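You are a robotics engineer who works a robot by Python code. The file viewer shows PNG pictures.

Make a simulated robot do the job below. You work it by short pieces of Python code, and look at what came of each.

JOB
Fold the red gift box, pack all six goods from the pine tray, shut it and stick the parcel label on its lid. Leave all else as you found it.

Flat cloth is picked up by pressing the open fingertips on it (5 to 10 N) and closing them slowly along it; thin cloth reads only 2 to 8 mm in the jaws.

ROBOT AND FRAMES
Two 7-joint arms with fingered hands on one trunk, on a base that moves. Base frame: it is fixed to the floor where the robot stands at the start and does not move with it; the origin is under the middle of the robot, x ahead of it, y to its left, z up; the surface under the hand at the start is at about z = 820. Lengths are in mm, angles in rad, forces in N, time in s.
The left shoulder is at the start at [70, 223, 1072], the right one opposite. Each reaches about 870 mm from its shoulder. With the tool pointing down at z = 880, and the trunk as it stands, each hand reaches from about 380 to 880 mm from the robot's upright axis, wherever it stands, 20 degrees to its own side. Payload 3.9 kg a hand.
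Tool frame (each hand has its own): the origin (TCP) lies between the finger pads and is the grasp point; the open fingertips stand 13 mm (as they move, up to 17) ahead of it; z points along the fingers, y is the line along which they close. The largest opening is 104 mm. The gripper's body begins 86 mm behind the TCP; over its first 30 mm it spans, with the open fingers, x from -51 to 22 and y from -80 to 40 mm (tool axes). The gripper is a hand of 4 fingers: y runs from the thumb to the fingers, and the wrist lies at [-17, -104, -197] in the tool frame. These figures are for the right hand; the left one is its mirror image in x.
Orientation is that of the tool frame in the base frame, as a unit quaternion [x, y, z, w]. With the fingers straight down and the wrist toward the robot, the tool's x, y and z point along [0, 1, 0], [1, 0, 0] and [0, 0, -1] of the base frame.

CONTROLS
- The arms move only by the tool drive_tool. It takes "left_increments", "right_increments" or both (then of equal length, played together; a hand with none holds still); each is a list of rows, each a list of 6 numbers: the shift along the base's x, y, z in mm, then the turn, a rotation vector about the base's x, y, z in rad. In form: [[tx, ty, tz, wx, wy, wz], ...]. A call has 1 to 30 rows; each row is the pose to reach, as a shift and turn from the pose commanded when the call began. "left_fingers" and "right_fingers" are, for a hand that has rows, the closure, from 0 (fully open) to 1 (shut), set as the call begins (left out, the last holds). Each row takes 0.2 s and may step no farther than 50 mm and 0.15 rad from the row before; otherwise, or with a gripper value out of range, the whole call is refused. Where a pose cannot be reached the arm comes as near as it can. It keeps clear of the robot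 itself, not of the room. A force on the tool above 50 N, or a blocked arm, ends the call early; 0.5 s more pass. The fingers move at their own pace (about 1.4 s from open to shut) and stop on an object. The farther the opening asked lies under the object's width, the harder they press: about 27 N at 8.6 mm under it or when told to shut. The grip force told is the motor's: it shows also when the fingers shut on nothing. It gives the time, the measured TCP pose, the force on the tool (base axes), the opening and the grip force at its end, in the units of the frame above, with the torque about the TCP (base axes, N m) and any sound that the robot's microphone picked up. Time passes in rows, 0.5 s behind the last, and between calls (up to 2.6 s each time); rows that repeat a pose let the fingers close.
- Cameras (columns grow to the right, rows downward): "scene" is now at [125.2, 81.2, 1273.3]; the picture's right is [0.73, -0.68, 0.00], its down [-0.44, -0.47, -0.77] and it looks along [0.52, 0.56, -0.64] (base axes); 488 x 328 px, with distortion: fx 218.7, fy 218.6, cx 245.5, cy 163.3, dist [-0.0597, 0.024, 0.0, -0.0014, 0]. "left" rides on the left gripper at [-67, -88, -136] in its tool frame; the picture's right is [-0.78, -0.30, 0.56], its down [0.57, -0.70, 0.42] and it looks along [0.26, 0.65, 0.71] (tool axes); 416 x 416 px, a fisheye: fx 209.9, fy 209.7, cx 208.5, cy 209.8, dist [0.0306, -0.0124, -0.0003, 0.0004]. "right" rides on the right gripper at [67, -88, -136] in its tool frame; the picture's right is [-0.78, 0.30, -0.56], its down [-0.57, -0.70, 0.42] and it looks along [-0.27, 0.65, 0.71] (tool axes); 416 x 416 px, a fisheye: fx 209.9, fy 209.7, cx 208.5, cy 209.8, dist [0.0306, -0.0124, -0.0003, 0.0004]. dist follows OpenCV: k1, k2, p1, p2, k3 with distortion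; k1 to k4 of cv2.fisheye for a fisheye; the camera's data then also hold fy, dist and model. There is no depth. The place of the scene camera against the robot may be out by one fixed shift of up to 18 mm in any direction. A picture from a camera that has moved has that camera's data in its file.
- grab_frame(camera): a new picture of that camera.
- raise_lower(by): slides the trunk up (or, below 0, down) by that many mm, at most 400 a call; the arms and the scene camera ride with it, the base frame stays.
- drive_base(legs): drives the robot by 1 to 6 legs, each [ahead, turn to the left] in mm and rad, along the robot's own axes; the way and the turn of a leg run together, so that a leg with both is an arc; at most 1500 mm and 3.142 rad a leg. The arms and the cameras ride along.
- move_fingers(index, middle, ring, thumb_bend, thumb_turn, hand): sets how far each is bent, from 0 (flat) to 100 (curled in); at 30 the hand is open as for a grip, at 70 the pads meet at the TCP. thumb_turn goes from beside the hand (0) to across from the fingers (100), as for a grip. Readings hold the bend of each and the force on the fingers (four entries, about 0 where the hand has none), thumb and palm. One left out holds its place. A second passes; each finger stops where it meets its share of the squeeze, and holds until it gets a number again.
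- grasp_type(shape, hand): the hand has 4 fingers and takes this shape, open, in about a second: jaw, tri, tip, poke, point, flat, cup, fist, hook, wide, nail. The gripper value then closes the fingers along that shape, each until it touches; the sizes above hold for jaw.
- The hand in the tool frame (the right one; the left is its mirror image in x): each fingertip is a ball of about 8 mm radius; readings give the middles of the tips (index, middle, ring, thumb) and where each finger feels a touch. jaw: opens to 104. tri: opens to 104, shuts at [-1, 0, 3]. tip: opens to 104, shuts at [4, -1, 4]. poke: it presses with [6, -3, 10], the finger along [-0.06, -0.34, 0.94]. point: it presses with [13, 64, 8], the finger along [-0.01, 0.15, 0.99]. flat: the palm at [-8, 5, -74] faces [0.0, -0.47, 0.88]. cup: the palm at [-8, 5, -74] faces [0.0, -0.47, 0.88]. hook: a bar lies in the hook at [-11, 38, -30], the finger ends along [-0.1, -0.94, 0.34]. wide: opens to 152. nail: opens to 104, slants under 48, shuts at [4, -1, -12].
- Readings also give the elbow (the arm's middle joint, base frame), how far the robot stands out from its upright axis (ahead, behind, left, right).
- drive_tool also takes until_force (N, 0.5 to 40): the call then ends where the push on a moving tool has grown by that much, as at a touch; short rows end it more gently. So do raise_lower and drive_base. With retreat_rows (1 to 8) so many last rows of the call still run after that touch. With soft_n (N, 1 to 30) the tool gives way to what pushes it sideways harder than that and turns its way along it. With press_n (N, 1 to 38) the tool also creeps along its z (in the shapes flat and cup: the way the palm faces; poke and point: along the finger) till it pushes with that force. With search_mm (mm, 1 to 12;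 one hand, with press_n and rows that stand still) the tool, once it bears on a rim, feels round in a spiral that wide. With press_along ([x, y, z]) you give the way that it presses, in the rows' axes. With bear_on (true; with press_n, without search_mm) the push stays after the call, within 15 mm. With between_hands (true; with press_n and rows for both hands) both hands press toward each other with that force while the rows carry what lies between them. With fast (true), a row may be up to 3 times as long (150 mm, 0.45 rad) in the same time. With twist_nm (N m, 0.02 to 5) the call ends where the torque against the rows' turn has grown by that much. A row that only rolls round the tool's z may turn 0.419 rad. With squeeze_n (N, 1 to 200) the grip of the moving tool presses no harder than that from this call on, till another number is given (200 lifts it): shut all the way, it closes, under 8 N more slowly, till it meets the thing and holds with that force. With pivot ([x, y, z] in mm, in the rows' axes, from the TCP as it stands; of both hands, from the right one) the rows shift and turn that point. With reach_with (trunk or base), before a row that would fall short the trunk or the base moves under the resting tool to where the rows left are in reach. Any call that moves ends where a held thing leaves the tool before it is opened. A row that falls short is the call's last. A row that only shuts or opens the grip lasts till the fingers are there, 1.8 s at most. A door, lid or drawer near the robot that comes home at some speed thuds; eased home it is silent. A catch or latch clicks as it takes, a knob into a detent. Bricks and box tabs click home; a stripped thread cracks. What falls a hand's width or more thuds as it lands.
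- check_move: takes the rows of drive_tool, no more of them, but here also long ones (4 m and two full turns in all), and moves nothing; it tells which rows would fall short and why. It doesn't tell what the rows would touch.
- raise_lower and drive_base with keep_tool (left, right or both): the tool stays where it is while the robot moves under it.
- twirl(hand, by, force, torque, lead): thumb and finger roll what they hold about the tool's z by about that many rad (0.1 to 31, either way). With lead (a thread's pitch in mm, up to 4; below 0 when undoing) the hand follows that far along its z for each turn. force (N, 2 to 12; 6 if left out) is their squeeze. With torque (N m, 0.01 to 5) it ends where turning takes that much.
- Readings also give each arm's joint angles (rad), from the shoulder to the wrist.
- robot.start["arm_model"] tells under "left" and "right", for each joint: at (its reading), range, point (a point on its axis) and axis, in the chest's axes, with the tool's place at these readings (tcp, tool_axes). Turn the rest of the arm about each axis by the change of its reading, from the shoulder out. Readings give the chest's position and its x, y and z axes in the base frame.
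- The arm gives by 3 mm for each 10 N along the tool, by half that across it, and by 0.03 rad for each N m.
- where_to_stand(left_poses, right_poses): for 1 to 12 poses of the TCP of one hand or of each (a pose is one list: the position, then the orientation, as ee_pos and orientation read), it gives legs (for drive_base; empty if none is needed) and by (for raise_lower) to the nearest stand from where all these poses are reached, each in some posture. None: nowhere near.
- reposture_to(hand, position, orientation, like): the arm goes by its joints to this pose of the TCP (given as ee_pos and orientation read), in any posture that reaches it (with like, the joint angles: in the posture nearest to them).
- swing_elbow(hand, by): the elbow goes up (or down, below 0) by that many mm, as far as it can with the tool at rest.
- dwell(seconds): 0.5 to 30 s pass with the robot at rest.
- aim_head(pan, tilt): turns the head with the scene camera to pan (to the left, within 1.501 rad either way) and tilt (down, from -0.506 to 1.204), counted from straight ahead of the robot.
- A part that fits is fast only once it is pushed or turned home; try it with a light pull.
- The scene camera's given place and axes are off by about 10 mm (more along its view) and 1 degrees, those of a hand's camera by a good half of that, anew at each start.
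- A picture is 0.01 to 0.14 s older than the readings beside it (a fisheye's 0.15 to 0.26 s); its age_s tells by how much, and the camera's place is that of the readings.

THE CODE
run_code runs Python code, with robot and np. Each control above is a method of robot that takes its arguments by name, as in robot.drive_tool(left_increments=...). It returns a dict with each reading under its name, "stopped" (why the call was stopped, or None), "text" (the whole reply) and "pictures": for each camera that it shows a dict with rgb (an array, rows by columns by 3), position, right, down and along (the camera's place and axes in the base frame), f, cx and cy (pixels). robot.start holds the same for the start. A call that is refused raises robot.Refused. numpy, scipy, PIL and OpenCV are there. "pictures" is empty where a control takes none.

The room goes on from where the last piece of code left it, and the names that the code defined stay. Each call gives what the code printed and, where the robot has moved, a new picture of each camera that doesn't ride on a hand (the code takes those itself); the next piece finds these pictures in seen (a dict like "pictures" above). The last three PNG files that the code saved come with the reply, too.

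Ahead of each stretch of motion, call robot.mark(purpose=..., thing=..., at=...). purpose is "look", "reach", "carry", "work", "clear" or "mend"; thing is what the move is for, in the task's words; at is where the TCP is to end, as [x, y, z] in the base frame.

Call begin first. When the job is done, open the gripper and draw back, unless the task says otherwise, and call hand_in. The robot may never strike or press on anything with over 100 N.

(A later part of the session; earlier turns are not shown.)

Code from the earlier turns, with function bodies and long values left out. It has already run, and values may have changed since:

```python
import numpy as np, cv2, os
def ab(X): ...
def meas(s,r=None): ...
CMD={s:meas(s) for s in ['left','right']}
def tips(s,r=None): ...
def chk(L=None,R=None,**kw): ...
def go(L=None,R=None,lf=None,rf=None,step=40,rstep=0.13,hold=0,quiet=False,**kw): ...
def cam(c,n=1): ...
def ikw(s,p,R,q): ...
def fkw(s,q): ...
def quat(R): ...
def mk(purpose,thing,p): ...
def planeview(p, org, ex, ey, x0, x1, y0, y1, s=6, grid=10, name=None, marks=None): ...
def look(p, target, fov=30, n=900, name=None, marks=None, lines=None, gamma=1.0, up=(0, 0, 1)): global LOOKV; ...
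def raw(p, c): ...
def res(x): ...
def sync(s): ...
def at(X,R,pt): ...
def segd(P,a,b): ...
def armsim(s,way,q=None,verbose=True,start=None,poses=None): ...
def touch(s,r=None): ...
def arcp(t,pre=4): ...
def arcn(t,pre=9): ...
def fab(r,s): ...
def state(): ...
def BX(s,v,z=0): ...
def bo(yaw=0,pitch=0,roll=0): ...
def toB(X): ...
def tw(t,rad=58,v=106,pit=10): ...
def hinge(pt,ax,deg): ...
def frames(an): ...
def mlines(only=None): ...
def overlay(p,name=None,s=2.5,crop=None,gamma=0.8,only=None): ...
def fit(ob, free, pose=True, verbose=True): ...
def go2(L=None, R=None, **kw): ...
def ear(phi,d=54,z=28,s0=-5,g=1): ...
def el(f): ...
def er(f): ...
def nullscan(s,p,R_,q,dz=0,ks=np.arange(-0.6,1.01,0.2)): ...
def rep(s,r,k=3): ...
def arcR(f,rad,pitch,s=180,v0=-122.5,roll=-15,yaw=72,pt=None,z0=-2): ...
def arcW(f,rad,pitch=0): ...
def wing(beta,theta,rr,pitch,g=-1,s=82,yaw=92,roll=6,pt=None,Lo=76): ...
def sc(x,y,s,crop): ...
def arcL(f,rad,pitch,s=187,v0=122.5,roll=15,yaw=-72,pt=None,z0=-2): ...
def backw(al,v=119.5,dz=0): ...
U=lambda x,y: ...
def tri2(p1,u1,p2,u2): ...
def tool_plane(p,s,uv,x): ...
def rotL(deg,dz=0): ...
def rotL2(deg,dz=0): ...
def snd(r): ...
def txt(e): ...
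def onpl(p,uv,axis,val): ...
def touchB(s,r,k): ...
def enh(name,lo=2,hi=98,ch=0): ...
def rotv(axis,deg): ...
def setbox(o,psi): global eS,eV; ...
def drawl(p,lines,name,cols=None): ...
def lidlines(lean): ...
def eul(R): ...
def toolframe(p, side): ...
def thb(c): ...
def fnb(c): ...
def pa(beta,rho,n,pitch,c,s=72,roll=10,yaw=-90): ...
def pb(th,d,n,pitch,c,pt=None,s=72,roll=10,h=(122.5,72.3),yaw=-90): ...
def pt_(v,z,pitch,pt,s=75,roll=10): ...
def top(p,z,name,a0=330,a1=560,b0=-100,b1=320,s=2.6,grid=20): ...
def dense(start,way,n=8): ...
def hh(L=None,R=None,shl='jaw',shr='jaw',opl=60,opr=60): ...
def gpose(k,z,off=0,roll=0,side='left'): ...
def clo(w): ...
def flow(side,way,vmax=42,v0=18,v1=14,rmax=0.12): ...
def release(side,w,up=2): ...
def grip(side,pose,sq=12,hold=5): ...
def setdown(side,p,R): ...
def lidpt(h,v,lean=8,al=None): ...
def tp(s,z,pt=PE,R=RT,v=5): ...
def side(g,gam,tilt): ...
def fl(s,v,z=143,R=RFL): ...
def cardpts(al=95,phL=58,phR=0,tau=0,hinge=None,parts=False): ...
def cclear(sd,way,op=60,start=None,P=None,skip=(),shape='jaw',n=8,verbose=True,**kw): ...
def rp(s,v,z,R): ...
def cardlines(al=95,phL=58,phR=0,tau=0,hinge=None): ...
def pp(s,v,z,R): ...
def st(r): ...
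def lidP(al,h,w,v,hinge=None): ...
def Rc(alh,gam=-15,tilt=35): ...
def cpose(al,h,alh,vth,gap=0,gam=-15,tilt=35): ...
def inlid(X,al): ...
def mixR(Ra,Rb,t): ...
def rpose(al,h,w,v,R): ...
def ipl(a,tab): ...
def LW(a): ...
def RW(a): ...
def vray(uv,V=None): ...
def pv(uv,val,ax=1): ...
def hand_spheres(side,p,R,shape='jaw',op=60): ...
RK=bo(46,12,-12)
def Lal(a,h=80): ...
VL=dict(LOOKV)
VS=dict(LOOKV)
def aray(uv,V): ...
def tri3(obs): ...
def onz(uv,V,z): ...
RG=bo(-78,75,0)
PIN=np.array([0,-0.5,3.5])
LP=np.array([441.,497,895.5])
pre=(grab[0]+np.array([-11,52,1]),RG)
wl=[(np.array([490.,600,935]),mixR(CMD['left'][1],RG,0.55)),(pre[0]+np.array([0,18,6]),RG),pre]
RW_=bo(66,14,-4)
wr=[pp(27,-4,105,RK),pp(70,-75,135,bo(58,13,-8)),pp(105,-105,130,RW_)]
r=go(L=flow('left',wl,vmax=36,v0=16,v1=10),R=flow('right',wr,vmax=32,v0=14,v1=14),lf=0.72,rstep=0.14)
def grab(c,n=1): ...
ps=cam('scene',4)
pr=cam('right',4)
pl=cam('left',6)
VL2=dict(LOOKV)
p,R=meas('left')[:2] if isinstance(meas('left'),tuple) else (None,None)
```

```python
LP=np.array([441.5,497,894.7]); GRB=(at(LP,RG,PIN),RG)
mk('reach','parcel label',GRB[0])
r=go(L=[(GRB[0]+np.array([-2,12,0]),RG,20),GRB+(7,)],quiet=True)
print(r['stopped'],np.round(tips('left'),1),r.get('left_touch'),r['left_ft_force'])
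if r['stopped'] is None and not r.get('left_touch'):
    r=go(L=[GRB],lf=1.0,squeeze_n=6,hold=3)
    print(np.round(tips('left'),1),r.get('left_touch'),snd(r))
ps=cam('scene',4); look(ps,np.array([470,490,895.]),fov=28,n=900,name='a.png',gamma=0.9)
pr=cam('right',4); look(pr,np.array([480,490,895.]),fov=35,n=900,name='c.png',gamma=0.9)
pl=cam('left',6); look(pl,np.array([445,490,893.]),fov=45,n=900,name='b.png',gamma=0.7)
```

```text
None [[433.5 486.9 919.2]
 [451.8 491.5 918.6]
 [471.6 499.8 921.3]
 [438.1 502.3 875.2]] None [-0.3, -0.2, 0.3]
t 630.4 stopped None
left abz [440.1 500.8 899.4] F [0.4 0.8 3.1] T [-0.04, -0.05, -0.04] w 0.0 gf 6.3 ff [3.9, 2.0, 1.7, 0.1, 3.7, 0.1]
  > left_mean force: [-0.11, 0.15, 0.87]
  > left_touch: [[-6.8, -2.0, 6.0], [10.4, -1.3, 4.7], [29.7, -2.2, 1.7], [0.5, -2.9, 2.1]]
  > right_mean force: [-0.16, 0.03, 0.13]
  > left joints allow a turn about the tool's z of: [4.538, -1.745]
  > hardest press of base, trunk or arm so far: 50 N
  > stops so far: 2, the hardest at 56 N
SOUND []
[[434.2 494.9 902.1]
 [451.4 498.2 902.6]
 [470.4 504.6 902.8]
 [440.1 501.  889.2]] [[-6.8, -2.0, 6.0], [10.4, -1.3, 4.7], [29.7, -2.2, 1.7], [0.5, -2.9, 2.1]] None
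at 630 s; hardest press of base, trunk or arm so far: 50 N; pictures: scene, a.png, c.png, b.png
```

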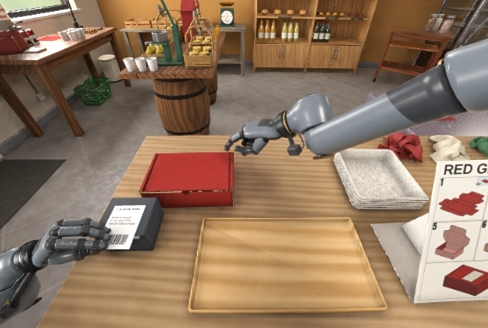

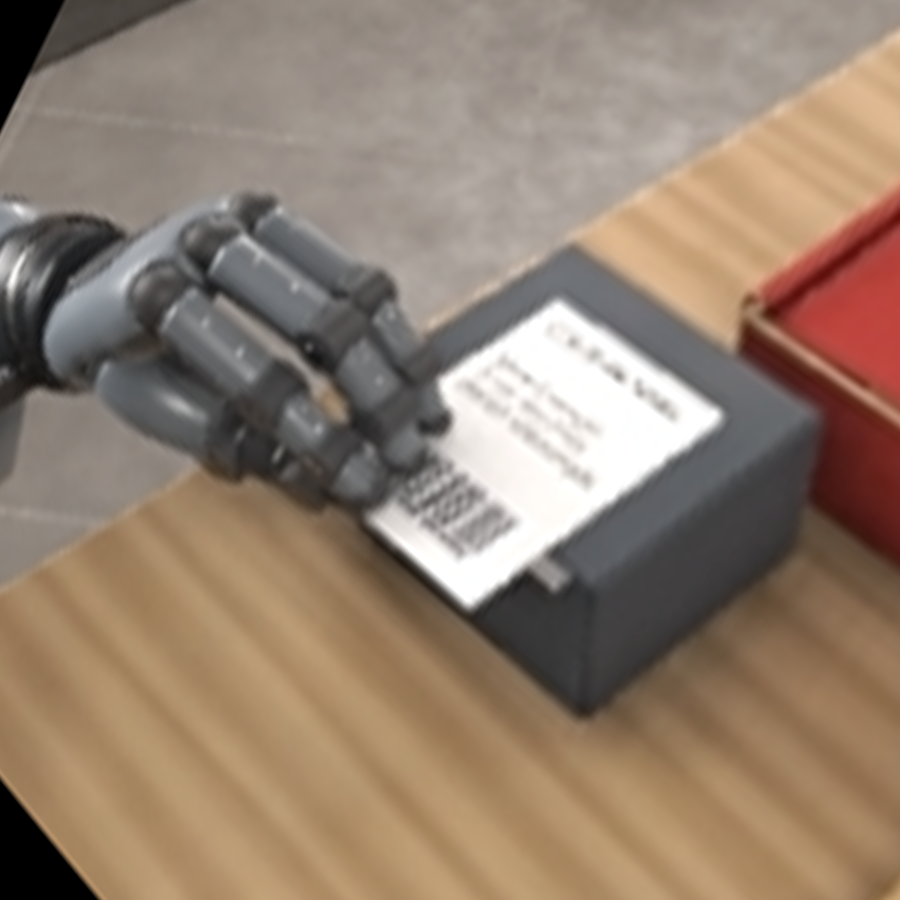

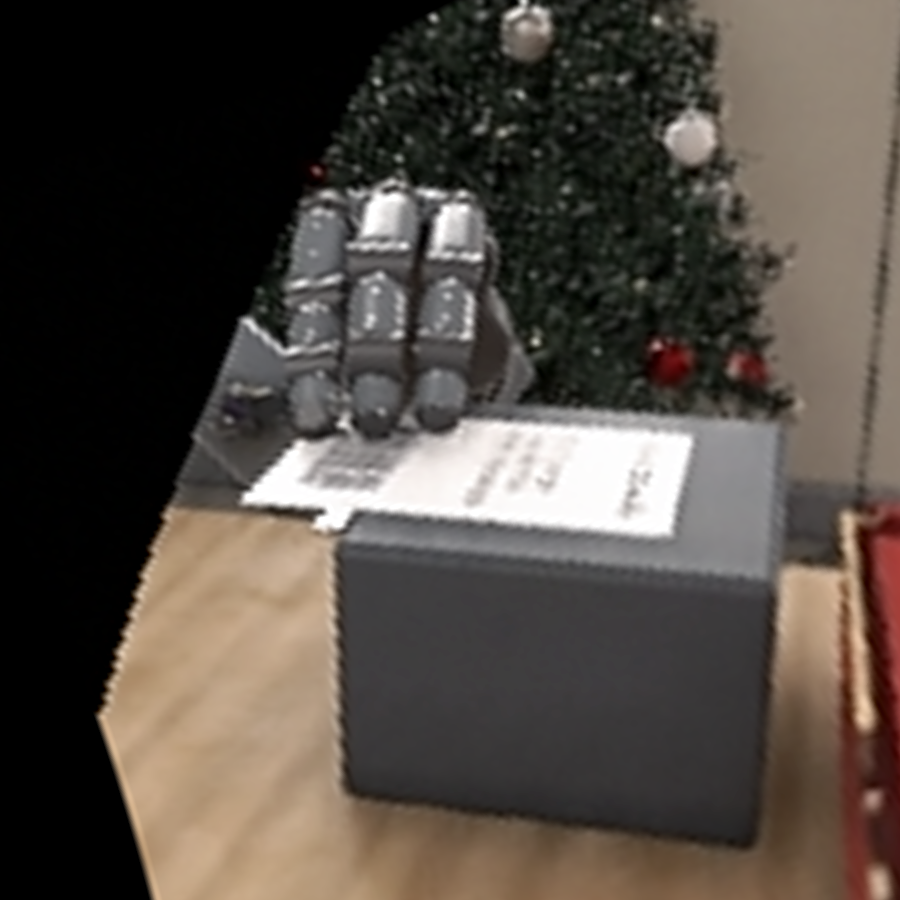

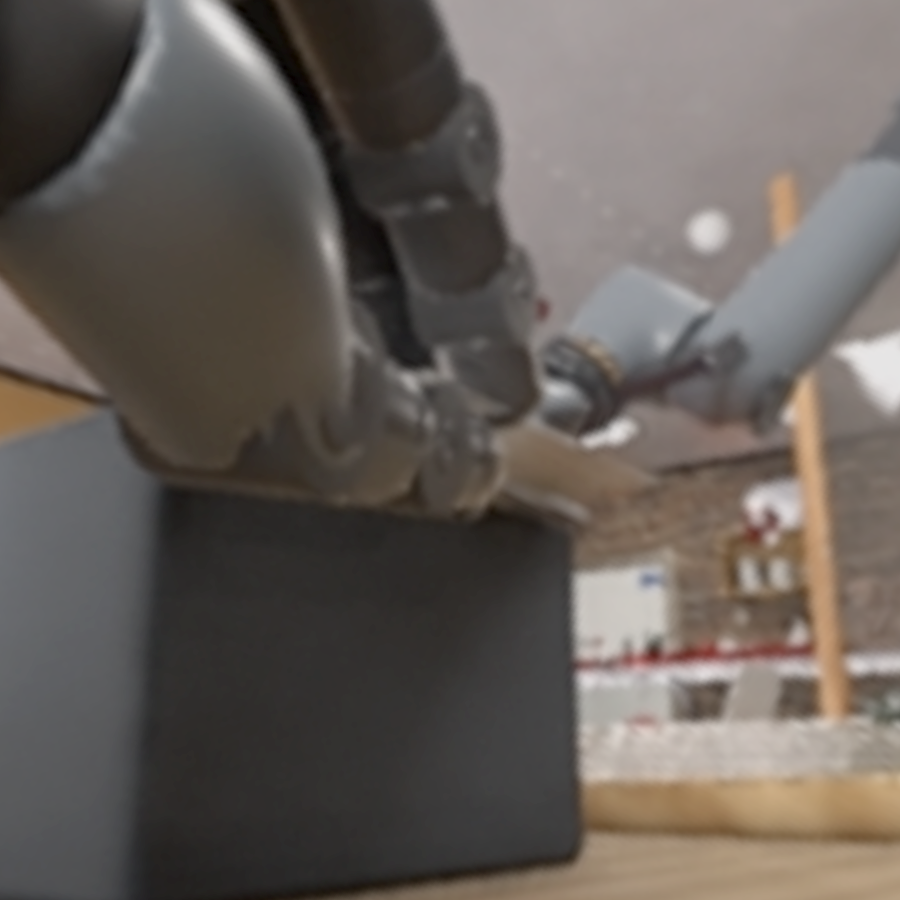

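```python
w=[(GRB[0]+np.array([-2,0,10]),RG,4),(GRB[0]+np.array([-4,0,40]),RG,10)]
mk('carry','parcel label',w[-1][0])
r=go(L=w,until_force=8)
print(np.round(tips('left'),1),r.get('left_touch'),snd(r))
ps=cam('scene',4); look(ps,np.array([480,480,915.]),fov=28,n=900,name='a.png',gamma=0.9); VS3=dict(LOOKV)
pr=cam('right',4); look(pr,np.array([485,490,910.]),fov=35,n=900,name='c.png',gamma=0.9); VR3=dict(LOOKV)
pl=cam('left',6); look(pl,np.array([470,480,925.]),fov=50,n=900,name='b.png',gamma=0.7); VL3=dict(LOOKV)
```

```text
t 632.7 stopped None
left abz [438.  498.4 937. ] F [-0.   1.  -0.6] T [0.01, -0.03, -0.08] w 0.0 gf 5.9 ff [3.1, 0.7, 0.5, 0.1, 4.5, 0.1]
  > left_touch: [[-7.5, -2.1, 4.0], [11.4, -3.5, 3.9], [29.5, -3.9, 0.5], [-0.6, -3.4, 3.8]]
  > left joints allow a turn about the tool's z of: [4.712, -1.745]
  > hardest press of base, trunk or arm so far: 50 N
  > stops so far: 2, the hardest at 56 N
SOUND []
[[431.  493.2 938.6]
 [450.5 495.5 940.1]
 [467.7 503.3 939.8]
 [438.  498.7 926.8]] [[-7.5, -2.1, 4.0], [11.4, -3.5, 3.9], [29.5, -3.9, 0.5], [-0.6, -3.4, 3.8]] None
at 633 s; hardest press of base, trunk or arm so far: 50 N; pictures: scene, a.png, c.png, b.png
```

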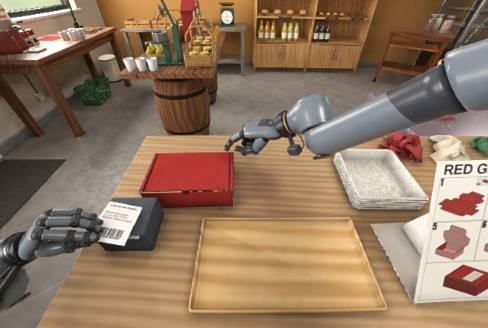

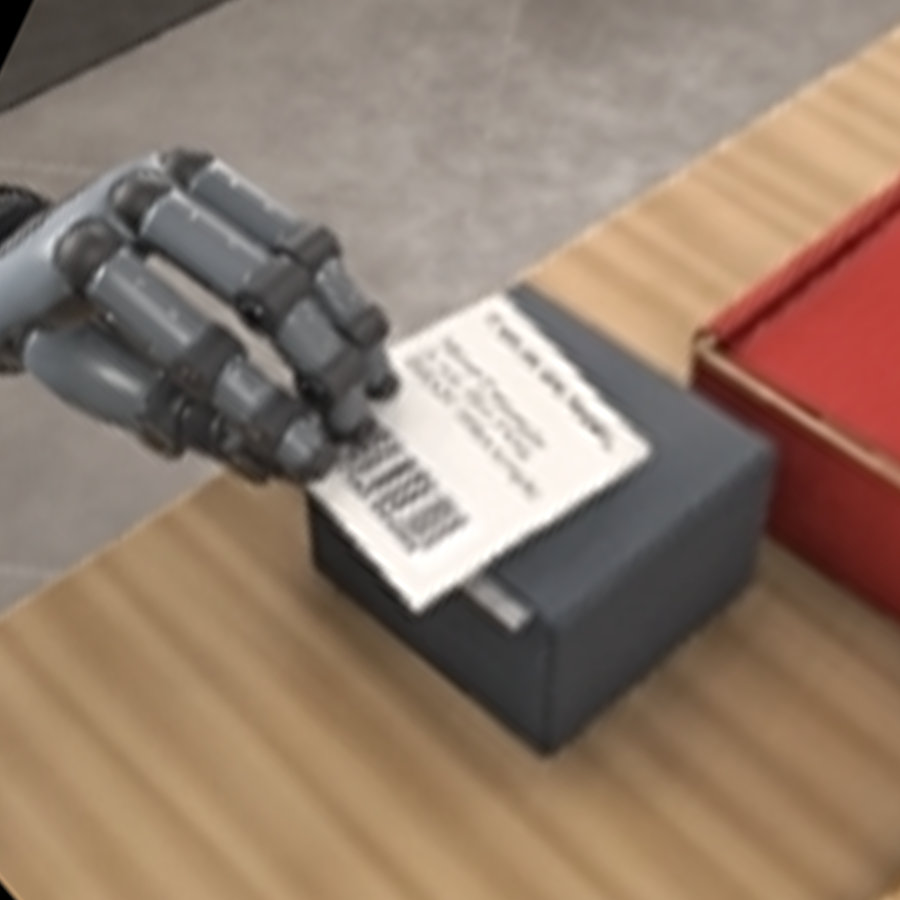

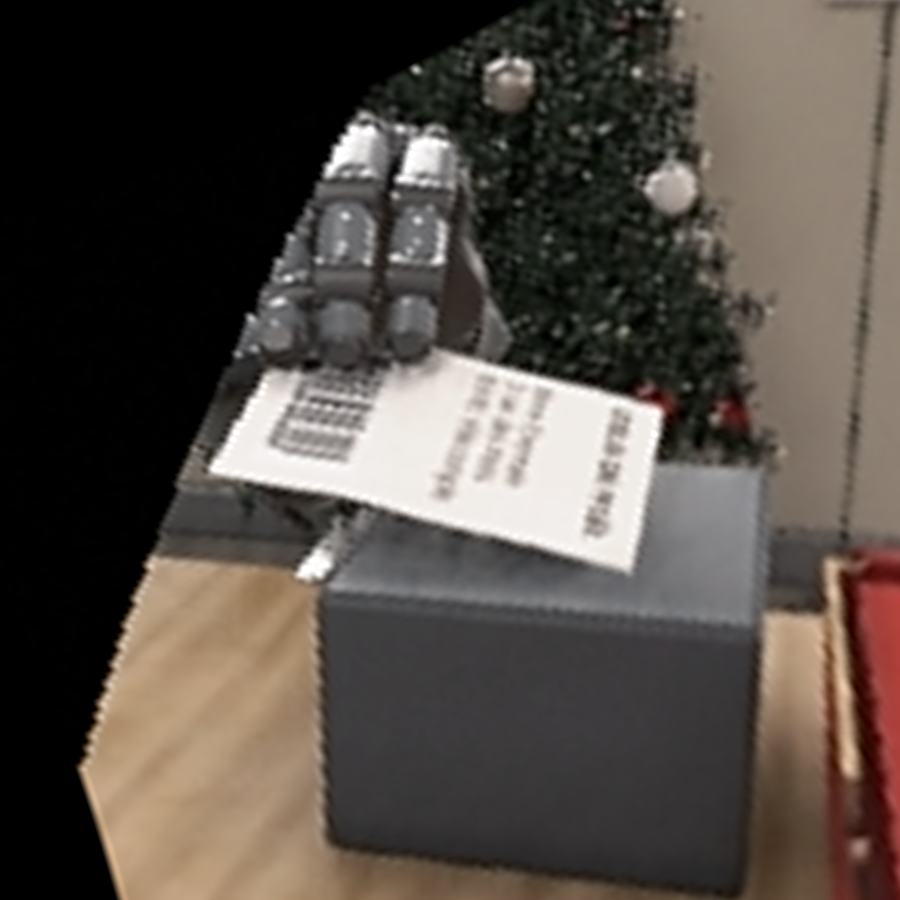

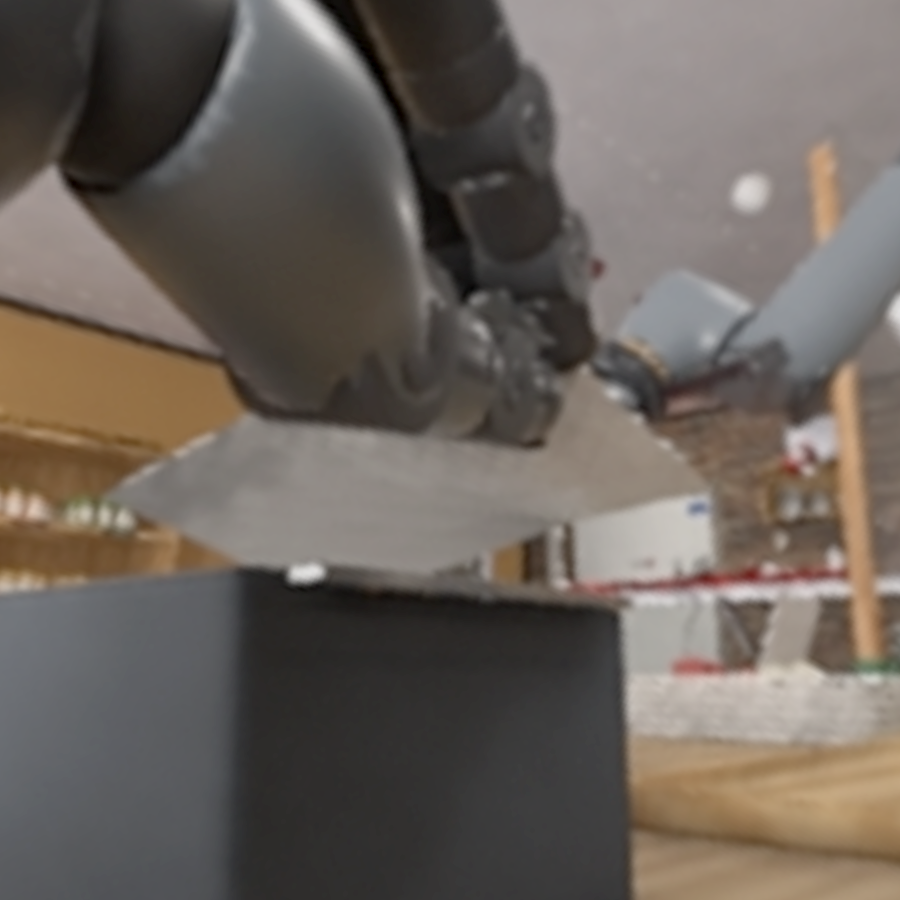

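```python
NR=tri3([((417,612),VS3),((210,470),VR3),((708,488),VL3)]); FR=tri3([((651,450),VS3),((632,572),VR3)]); FL=tri3([((497,296),VS3),((663,408),VR3),((106,498),VL3)])
print(NR,FR,FL)
p,R=meas('left')[:2]
LAB={k:R.T@(v[0]-p) for k,v in (('NR',NR),('FR',FR),('FL',FL))}
LAB['NL']=LAB['NR']+(LAB['FL']-LAB['FR'])
print({k:np.round(v,1) for k,v in LAB.items()})
for yaw,pit,rol in ((-78,62,0),(-85,62,0),(-90,60,0),(-90,60,10),(-90,60,-10),(-82,55,0),(-82,55,10),(-82,55,-10)):
    Rp=bo(yaw,pit,rol); P_=BX(33,40,95)
    pos=at(P_,Rp,PIN)
    C,rad=hand_spheres('left',pos,Rp,'jaw',8)
    print((yaw,pit,rol),'cam',np.round(C[1]),'wr',np.round(C[0]),{k:np.round(toB(pos+Rp@v)).tolist() for k,v in LAB.items()})
```

```text
(array([430.2, 441.1, 915.8]), [2.2, 1.8, 1.5]) (array([541.9, 448.1, 894.4]), [0.5, 0.5]) (array([541.4, 519.3, 917.4]), [1.2, 1.3, 0.4])
{'NR': array([-19. ,  -6.3,  58.3]), 'FR': array([ 91.8, -23.4,  78.5]), 'FL': array([105.4, -19.2,   5.1]), 'NL': array([ -5.4,  -2.2, -15.2])}
(-78, 62, 0) cam [530. 540. 906.] wr [600. 617. 920.] {'NR': [24.0, -9.0, 64.0], 'FR': [134.0, 5.0, 40.0], 'FL': [135.0, 69.0, 78.0], 'NL': [24.0, 56.0, 102.0]}
(-85, 62, 0) cam [548. 551. 906.] wr [627. 619. 920.] {'NR': [18.0, -7.0, 64.0], 'FR': [129.0, -7.0, 40.0], 'FL': [137.0, 57.0, 78.0], 'NL': [26.0, 57.0, 102.0]}
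(-90, 60, 0) cam [563. 557. 911.] wr [647. 618. 928.] {'NR': [14.0, -4.0, 63.0], 'FR': [125.0, -14.0, 38.0], 'FL': [138.0, 48.0, 78.0], 'NL': [28.0, 57.0, 103.0]}
(-90, 60, 10) cam [539. 546. 905.] wr [612. 618. 928.] {'NR': [24.0, -7.0, 61.0], 'FR': [136.0, 1.0, 46.0], 'FL': [137.0, 64.0, 87.0], 'NL': [24.0, 56.0, 102.0]}
(-90, 60, -10) cam [588. 566. 916.] wr [681. 612. 925.] {'NR': [5.0, -1.0, 65.0], 'FR': [110.0, -26.0, 30.0], 'FL': [137.0, 32.0, 69.0], 'NL': [31.0, 58.0, 103.0]}
(-82, 55, 0) cam [540. 547. 926.] wr [616. 616. 948.] {'NR': [20.0, -4.0, 59.0], 'FR': [131.0, 5.0, 33.0], 'FL': [136.0, 64.0, 79.0], 'NL': [25.0, 55.0, 104.0]}
(-82, 55, 10) cam [519. 532. 918.] wr [581. 612. 948.] {'NR': [30.0, -4.0, 57.0], 'FR': [140.0, 20.0, 43.0], 'FL': [133.0, 79.0, 89.0], 'NL': [22.0, 54.0, 104.0]}
(-82, 55, -10) cam [564. 558. 931.] wr [651. 616. 944.] {'NR': [10.0, -2.0, 61.0], 'FR': [118.0, -9.0, 25.0], 'FL': [136.0, 49.0, 68.0], 'NL': [29.0, 56.0, 105.0]}
at 633 s; hardest press of base, trunk or arm so far: 50 N; pictures: none, as the robot has not moved
```

```python
RPL=bo(-82,58,0)
def lpin(s,v,z,R=RPL): return (at(BX(s,v,z),R,PIN),R)
c0=CMD['left']
wl=[(c0[0]+np.array([8,-4,40]),mixR(RG,RPL,0.3)),(np.array([530.,440,995]),mixR(RG,RPL,0.8)),lpin(36,28,160),lpin(37,28,135),lpin(34,28,110)]
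for w in wl:
    C,rad=hand_spheres('left',w[0],w[1],'jaw',8); print(np.round(C[1]),np.round(w[0]+w[1]@LAB['FR']),np.round(w[0]+w[1]@LAB['NR']))
print(hh(L=wl,opl=8,shr='point')); armsim('left',wl); print(chk(L=wl)['text'][:30])
mk('carry','parcel label',wl[-1][0])
r=go(L=list(flow('left',wl[:4],vmax=30,v0=14,v1=10))+[wl[4]+(6,)],rstep=0.14)
st(r)
ps=cam('scene',4); look(ps,BX(70,20,85),fov=26,n=900,name='a.png',gamma=0.9); VS3=dict(LOOKV)
pr=cam('right',4); look(pr,BX(70,10,85),fov=50,n=900,name='c.png',gamma=0.9); VR3=dict(LOOKV)
pl=cam('left',6); look(pl,BX(70,10,85),fov=50,n=900,name='b.png',gamma=0.7); VL3=dict(LOOKV)
```

```text
[350. 639. 940.] [547. 448. 927.] [436. 441. 950.]
[440. 590. 983.] [629. 396. 937.] [518. 390. 962.]
[543. 535. 982.] [730. 342. 923.] [619. 335. 949.]
[544. 535. 957.] [731. 342. 898.] [620. 335. 924.]
[541. 535. 932.] [728. 342. 873.] [617. 335. 899.]
(120, array([630., 383., 942.]), array([686., 184., 936.]))
[445. 496. 976.] e0 el[ 102.  703. 1086.] wr[421. 716. 946.] card667 [-0.36  1.45 -0.25  1.74  0.19  1.48  0.94]
[502. 459. 989.] e0 el[ 147.  700. 1070.] wr[483. 681. 980.] card664 [-0.04  1.41 -0.4   1.7   0.1   1.33  1.08]
[564. 421. 992.] e0 el[ 207.  684. 1046.] wr[549. 644. 998.] card661 [ 0.29  1.28 -0.59  1.56 -0.03  1.24  1.21]
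[631. 383. 985.] e0 el[ 275.  648. 1029.] wr[ 618.  605. 1000.] card658 [ 0.58  1.1  -0.75  1.32 -0.13  1.23  1.29]
[629. 383. 935.] e0 el[ 276.  638. 1009.] wr[616. 605. 950.] card659 [ 0.55  1.03 -0.79  1.23 -0.15  1.27  1.21]
every row is in reach
left fingertips at the last pose, as now bent (base frame): [[436.0, 583.0, 936.0], [452.0, 592.0, 937.0], [467.0, 604.0, 938.0], [438.0, 594.0, 925.0]]
every row is in reach
left fin
t 636.5 stopped None
left abz [631.  384.4 934.6] F [ 0.9 -0.5 -0.1] T [0.01, 0.02, -0.01] w 0.0 gf 6.5 ff [3.9, 0.8, 0.9, 0.0, 5.2, 0.0]
  > left_touch: [[-7.0, -2.3, 4.3], [10.9, -2.1, 4.3], [29.1, -4.6, -0.5], [0.6, -3.4, 3.2]]
  > left joints allow a turn about the tool's z of: [4.887, -1.745]
  > hardest press of base, trunk or arm so far: 50 N
  > stops so far: 2, the hardest at 56 N
L [[29.2, 25.9, 113.6], [47.7, 27.5, 113.4], [65.2, 35.4, 114.6], [35.3, 33.6, 103.1]] [[-7.0, -2.3, 4.3], [10.9, -2.1, 4.3], [29.1, -4.6, -0.5], [0.6, -3.4, 3.2]]
R [[105.9, -107.5, 129.0], [90.6, -190.2, 168.1], [106.2, -201.4, 174.0], [83.7, -138.8, 144.7]] None
SOUND []
at 636 s; hardest press of base, trunk or arm so far: 50 N; pictures: scene, a.png, c.png, b.png
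```

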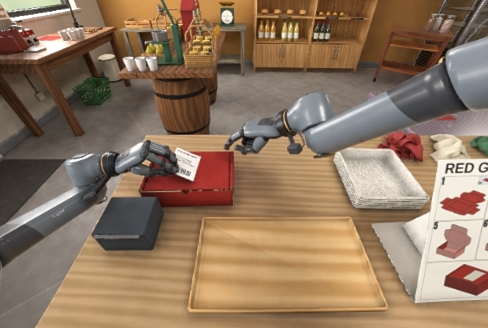

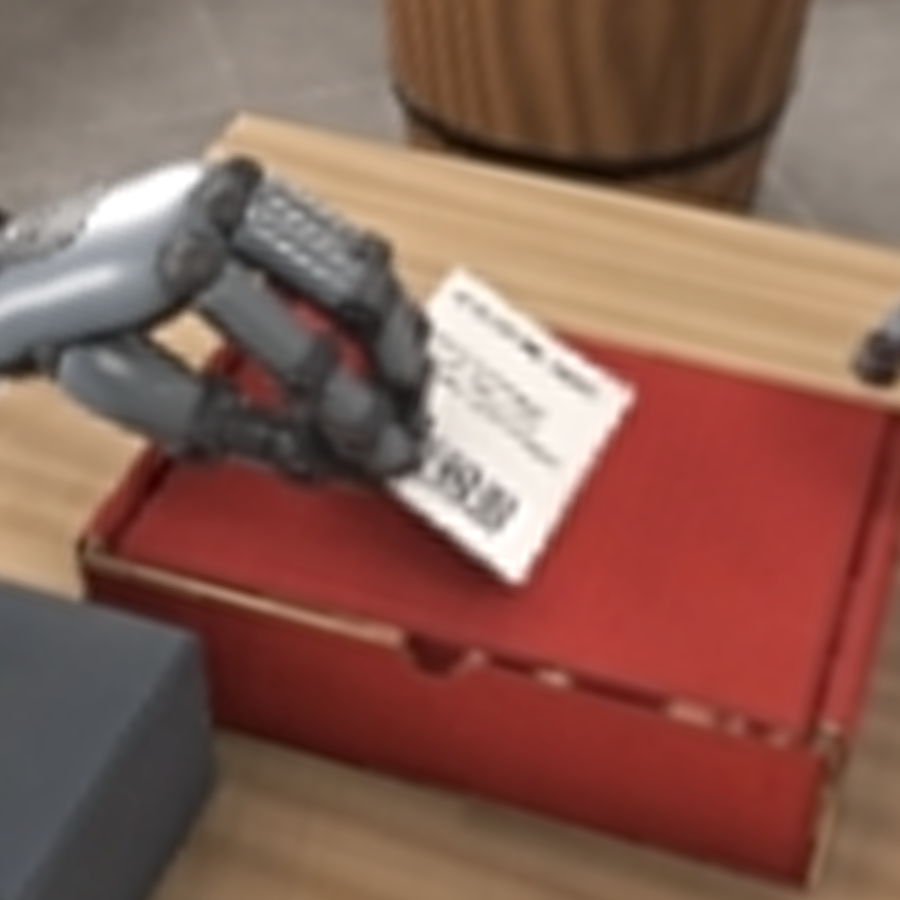

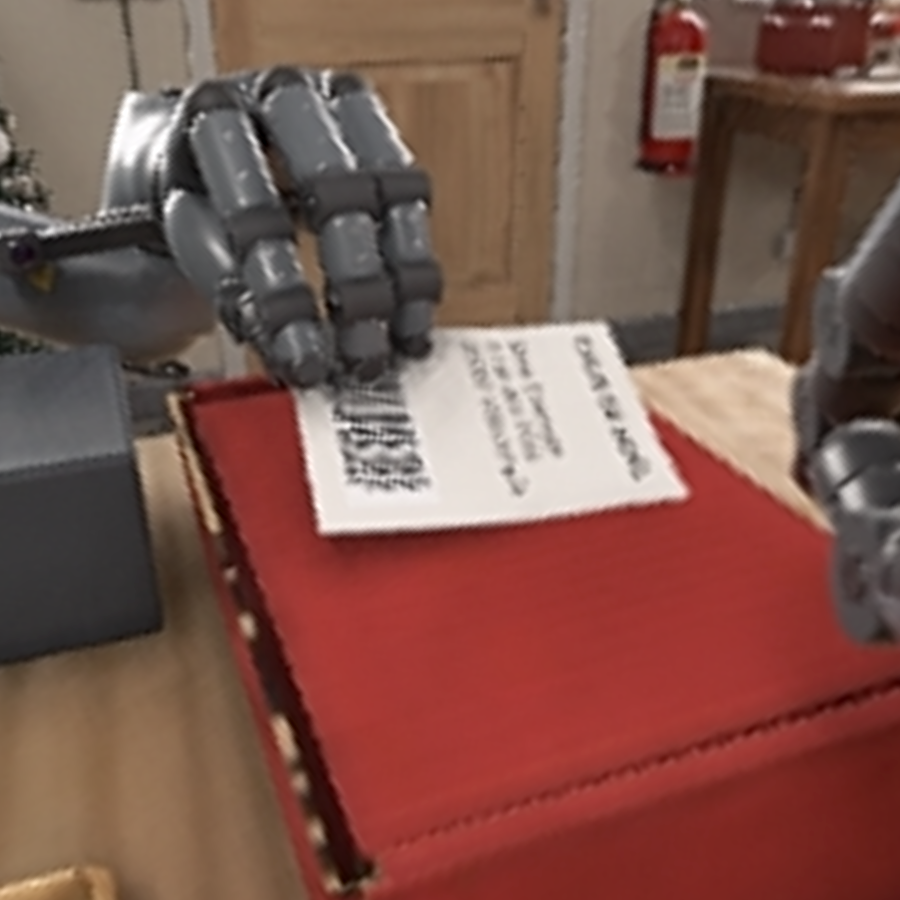

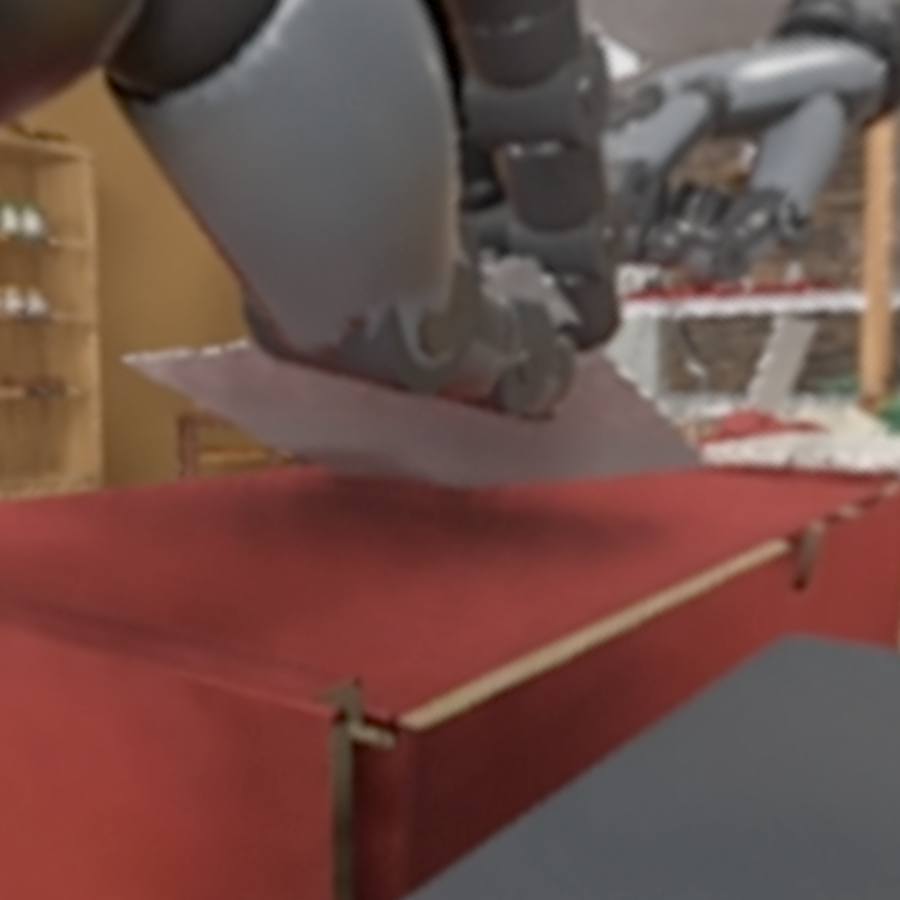

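```python
w=lpin(33,29,99)
mk('carry','parcel label',w[0])
r=go(L=[w+(4,)],quiet=True); print(r['stopped'],r['left_ft_force'],r.get('left_touch'))
mk('clear','parcel label',w[0])
r=go(L=[lpin(33,29,99.5)],lf=0.85,hold=1)
st(r)
ps=cam('scene',4); look(ps,BX(70,20,85),fov=26,n=900,name='a.png',gamma=0.9); VS3=dict(LOOKV)
pr=cam('right',4); look(pr,BX(70,10,85),fov=50,n=900,name='c.png',gamma=0.9); VR3=dict(LOOKV)
pl=cam('left',6); look(pl,BX(70,10,85),fov=50,n=900,name='b.png',gamma=0.7); VL3=dict(LOOKV)
```

```text
None [0.0, -0.2, -0.4] [[-7.0, -2.8, 3.3], [11.4, -3.4, 3.8], [30.2, -4.0, -0.9], [1.4, -2.5, 3.2]]
t 639.4 stopped None
left abz [628.6 384.7 925.3] F [-0.5 -0.2 -0.3] T [-0.03, -0.03, -0.01] w 19.9 gf 0.0 ff [0.0, 0.0, 0.1, 0.1, 0.9, 0.0]
  > left_touch: [-, -, -, [0.7, -13.8, 2.9]]
  > left joints allow a turn about the tool's z of: [4.712, -1.745]
  > hardest press of base, trunk or arm so far: 50 N
  > stops so far: 2, the hardest at 56 N
L [[27.0, 19.6, 114.5], [45.7, 22.3, 114.1], [65.2, 27.7, 116.1], [31.9, 40.9, 83.0]] [None, None, None, [0.7, -13.8, 2.9]]
R [[105.9, -107.5, 129.0], [90.6, -190.2, 168.1], [106.2, -201.4, 174.0], [83.7, -138.8, 144.7]] None
SOUND []
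at 639 s; hardest press of base, trunk or arm so far: 50 N; pictures: scene, a.png, c.png, b.png
```

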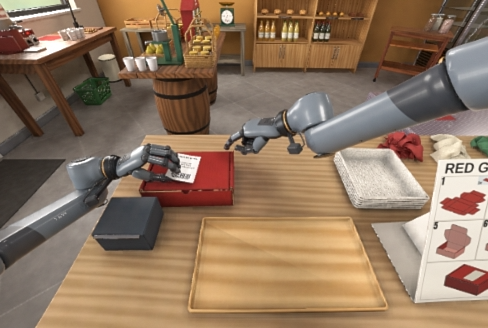

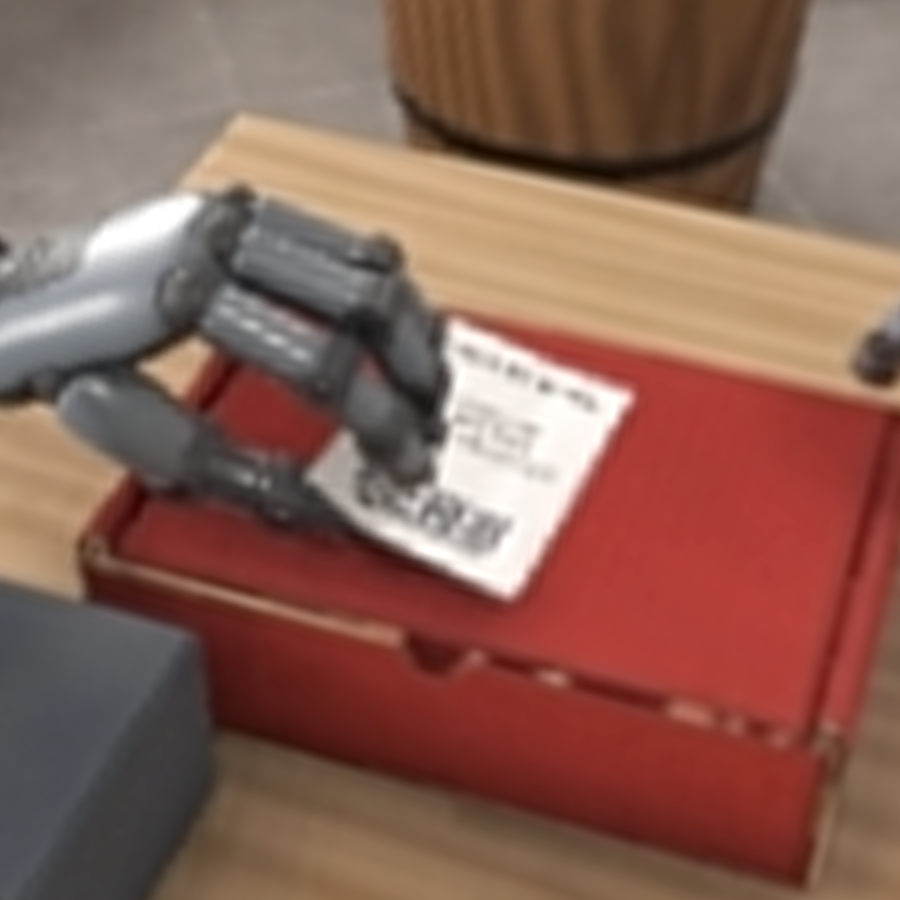

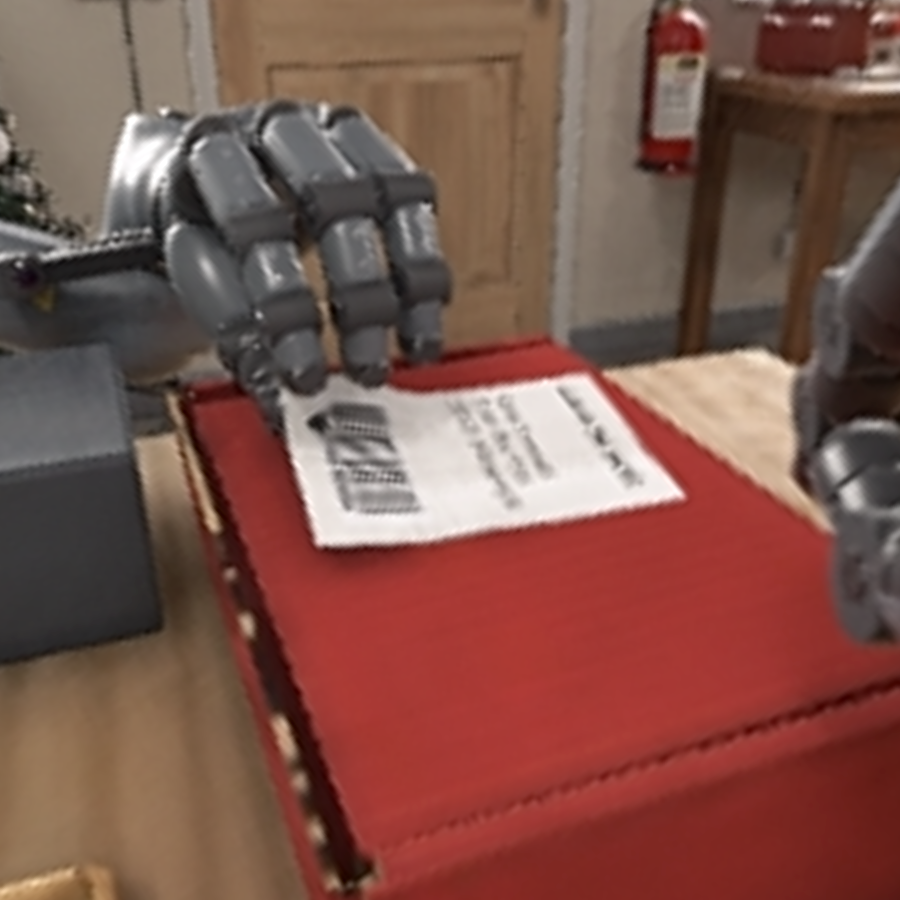

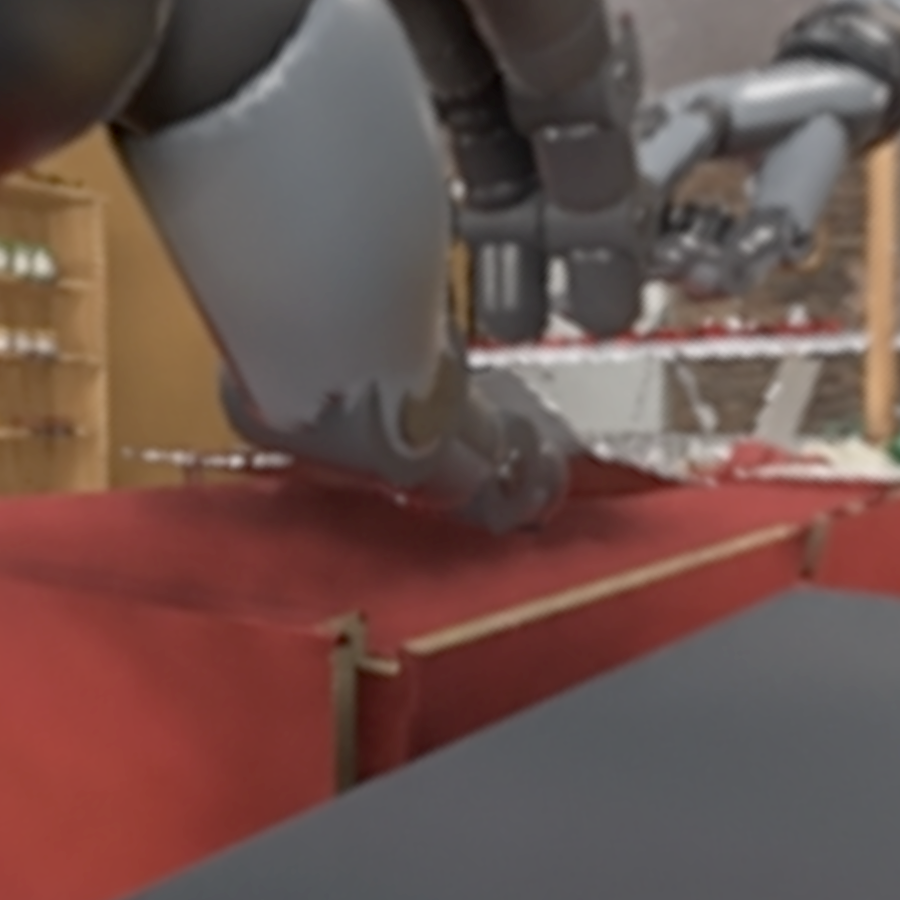

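```python
def lb(obs): 
    X,e=tri3(obs); return np.round(toB(X),1),e
print('NR',lb([((512,602),VS3),((316,548),VR3)]),'FR',lb([((636,395),VS3),((686,497),VR3)]),'FL',lb([((450,316),VS3),((590,372),VR3),((124,454),VL3)]),'NL',lb([((306,475),VS3),((282,392),VR3)]))
RS=bo(66,10,-4)
wr=[pp(100,-30,108,RS)+(28,),pp(98,-2,90,RS)+(16,)]
print(hh(R=wr+[pp(98,0,78,RS)],opl=18,shr='point')); armsim('right',wr)
mk('work','parcel label',pp(98,0,78,RS)[0])
r=go(R=wr,quiet=True)
r=go(R=[pp(98,0,72,RS)+(3,)],until_force=4)
st(r)
ps=cam('scene',4); look(ps,BX(70,20,85),fov=26,n=900,name='a.png',gamma=0.9); VS3=dict(LOOKV)
pl=cam('left',6); look(pl,BX(70,10,85),fov=50,n=900,name='b.png',gamma=0.7); VL3=dict(LOOKV)
pr=cam('right',4); look(pr,BX(70,20,80),fov=60,n=900,name='c.png',gamma=0.9); VR3=dict(LOOKV)
```

```text
NR (array([ 20.4, -19.8,  76.5]), [1.0, 1.0]) FR (array([131.8, -26. ,  75.4]), [0.1, 0.1]) FL (array([138. ,  47.2,  85.5]), [1.1, 2.2, 1.9]) NL (array([28.2, 52.5, 95.2]), [2.0, 2.0])
(22, array([628., 384., 924.]), array([679., 286., 899.]))
[684. 221. 927.] e0 el[ 387.  -71. 1300.] wr[ 628.   89. 1098.] card192 [ 2.11  0.68 -2.43  1.7   1.17  0.27  0.87]
[681. 258. 919.] e0 el[ 394.  -38. 1296.] wr[ 628.  132. 1095.] card218 [ 2.12  0.56 -2.41  1.64  1.19  0.24  0.94]
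[679. 286. 901.] e0 el[ 405.  -30. 1275.] wr[ 626.  160. 1077.] card217 [ 2.04  0.52 -2.32  1.59  1.21  0.16  0.9 ]
t 643.1 stopped stopped in row 7 (right hand): the force on the tool changed by as much as was asked; the commanded pose now lies on the row's line, as far along as the tool got
right abz [679.5 289.2 890.3] F [ 0.9 -1.2  1.2] T [0.15, 0.02, -0.02] w 0.0 gf 0.0 ff [2.1, 0.1, 0.0, 0.1, 0.0, 0.0]
  > left_touch: [-, -, -, [1.0, -11.4, 3.0]]
  > right_touch: [[12.4, 61.9, 5.9], -, -, -]
  > right joints allow a turn about the tool's z of: [2.793, -1.047]
  > hardest press of base, trunk or arm so far: 50 N
  > stops so far: 2, the hardest at 56 N
  > stopped in row 7 (right hand): the force on the tool changed by as much as was asked; the commanded pose now lies on the row's line, as far along as the tool got
L [[27.4, 18.9, 114.6], [46.1, 21.6, 114.2], [65.5, 27.0, 116.2], [31.8, 39.5, 84.6]] [None, None, None, [1.0, -11.4, 3.0]]
R [[98.1, -1.1, 78.2], [83.5, -81.8, 122.6], [99.3, -92.7, 128.8], [75.9, -31.9, 96.3]] [[12.4, 61.9, 5.9], None, None, None]
SOUND []
at 643 s; hardest press of base, trunk or arm so far: 50 N; pictures: scene, a.png, b.png, c.png
```

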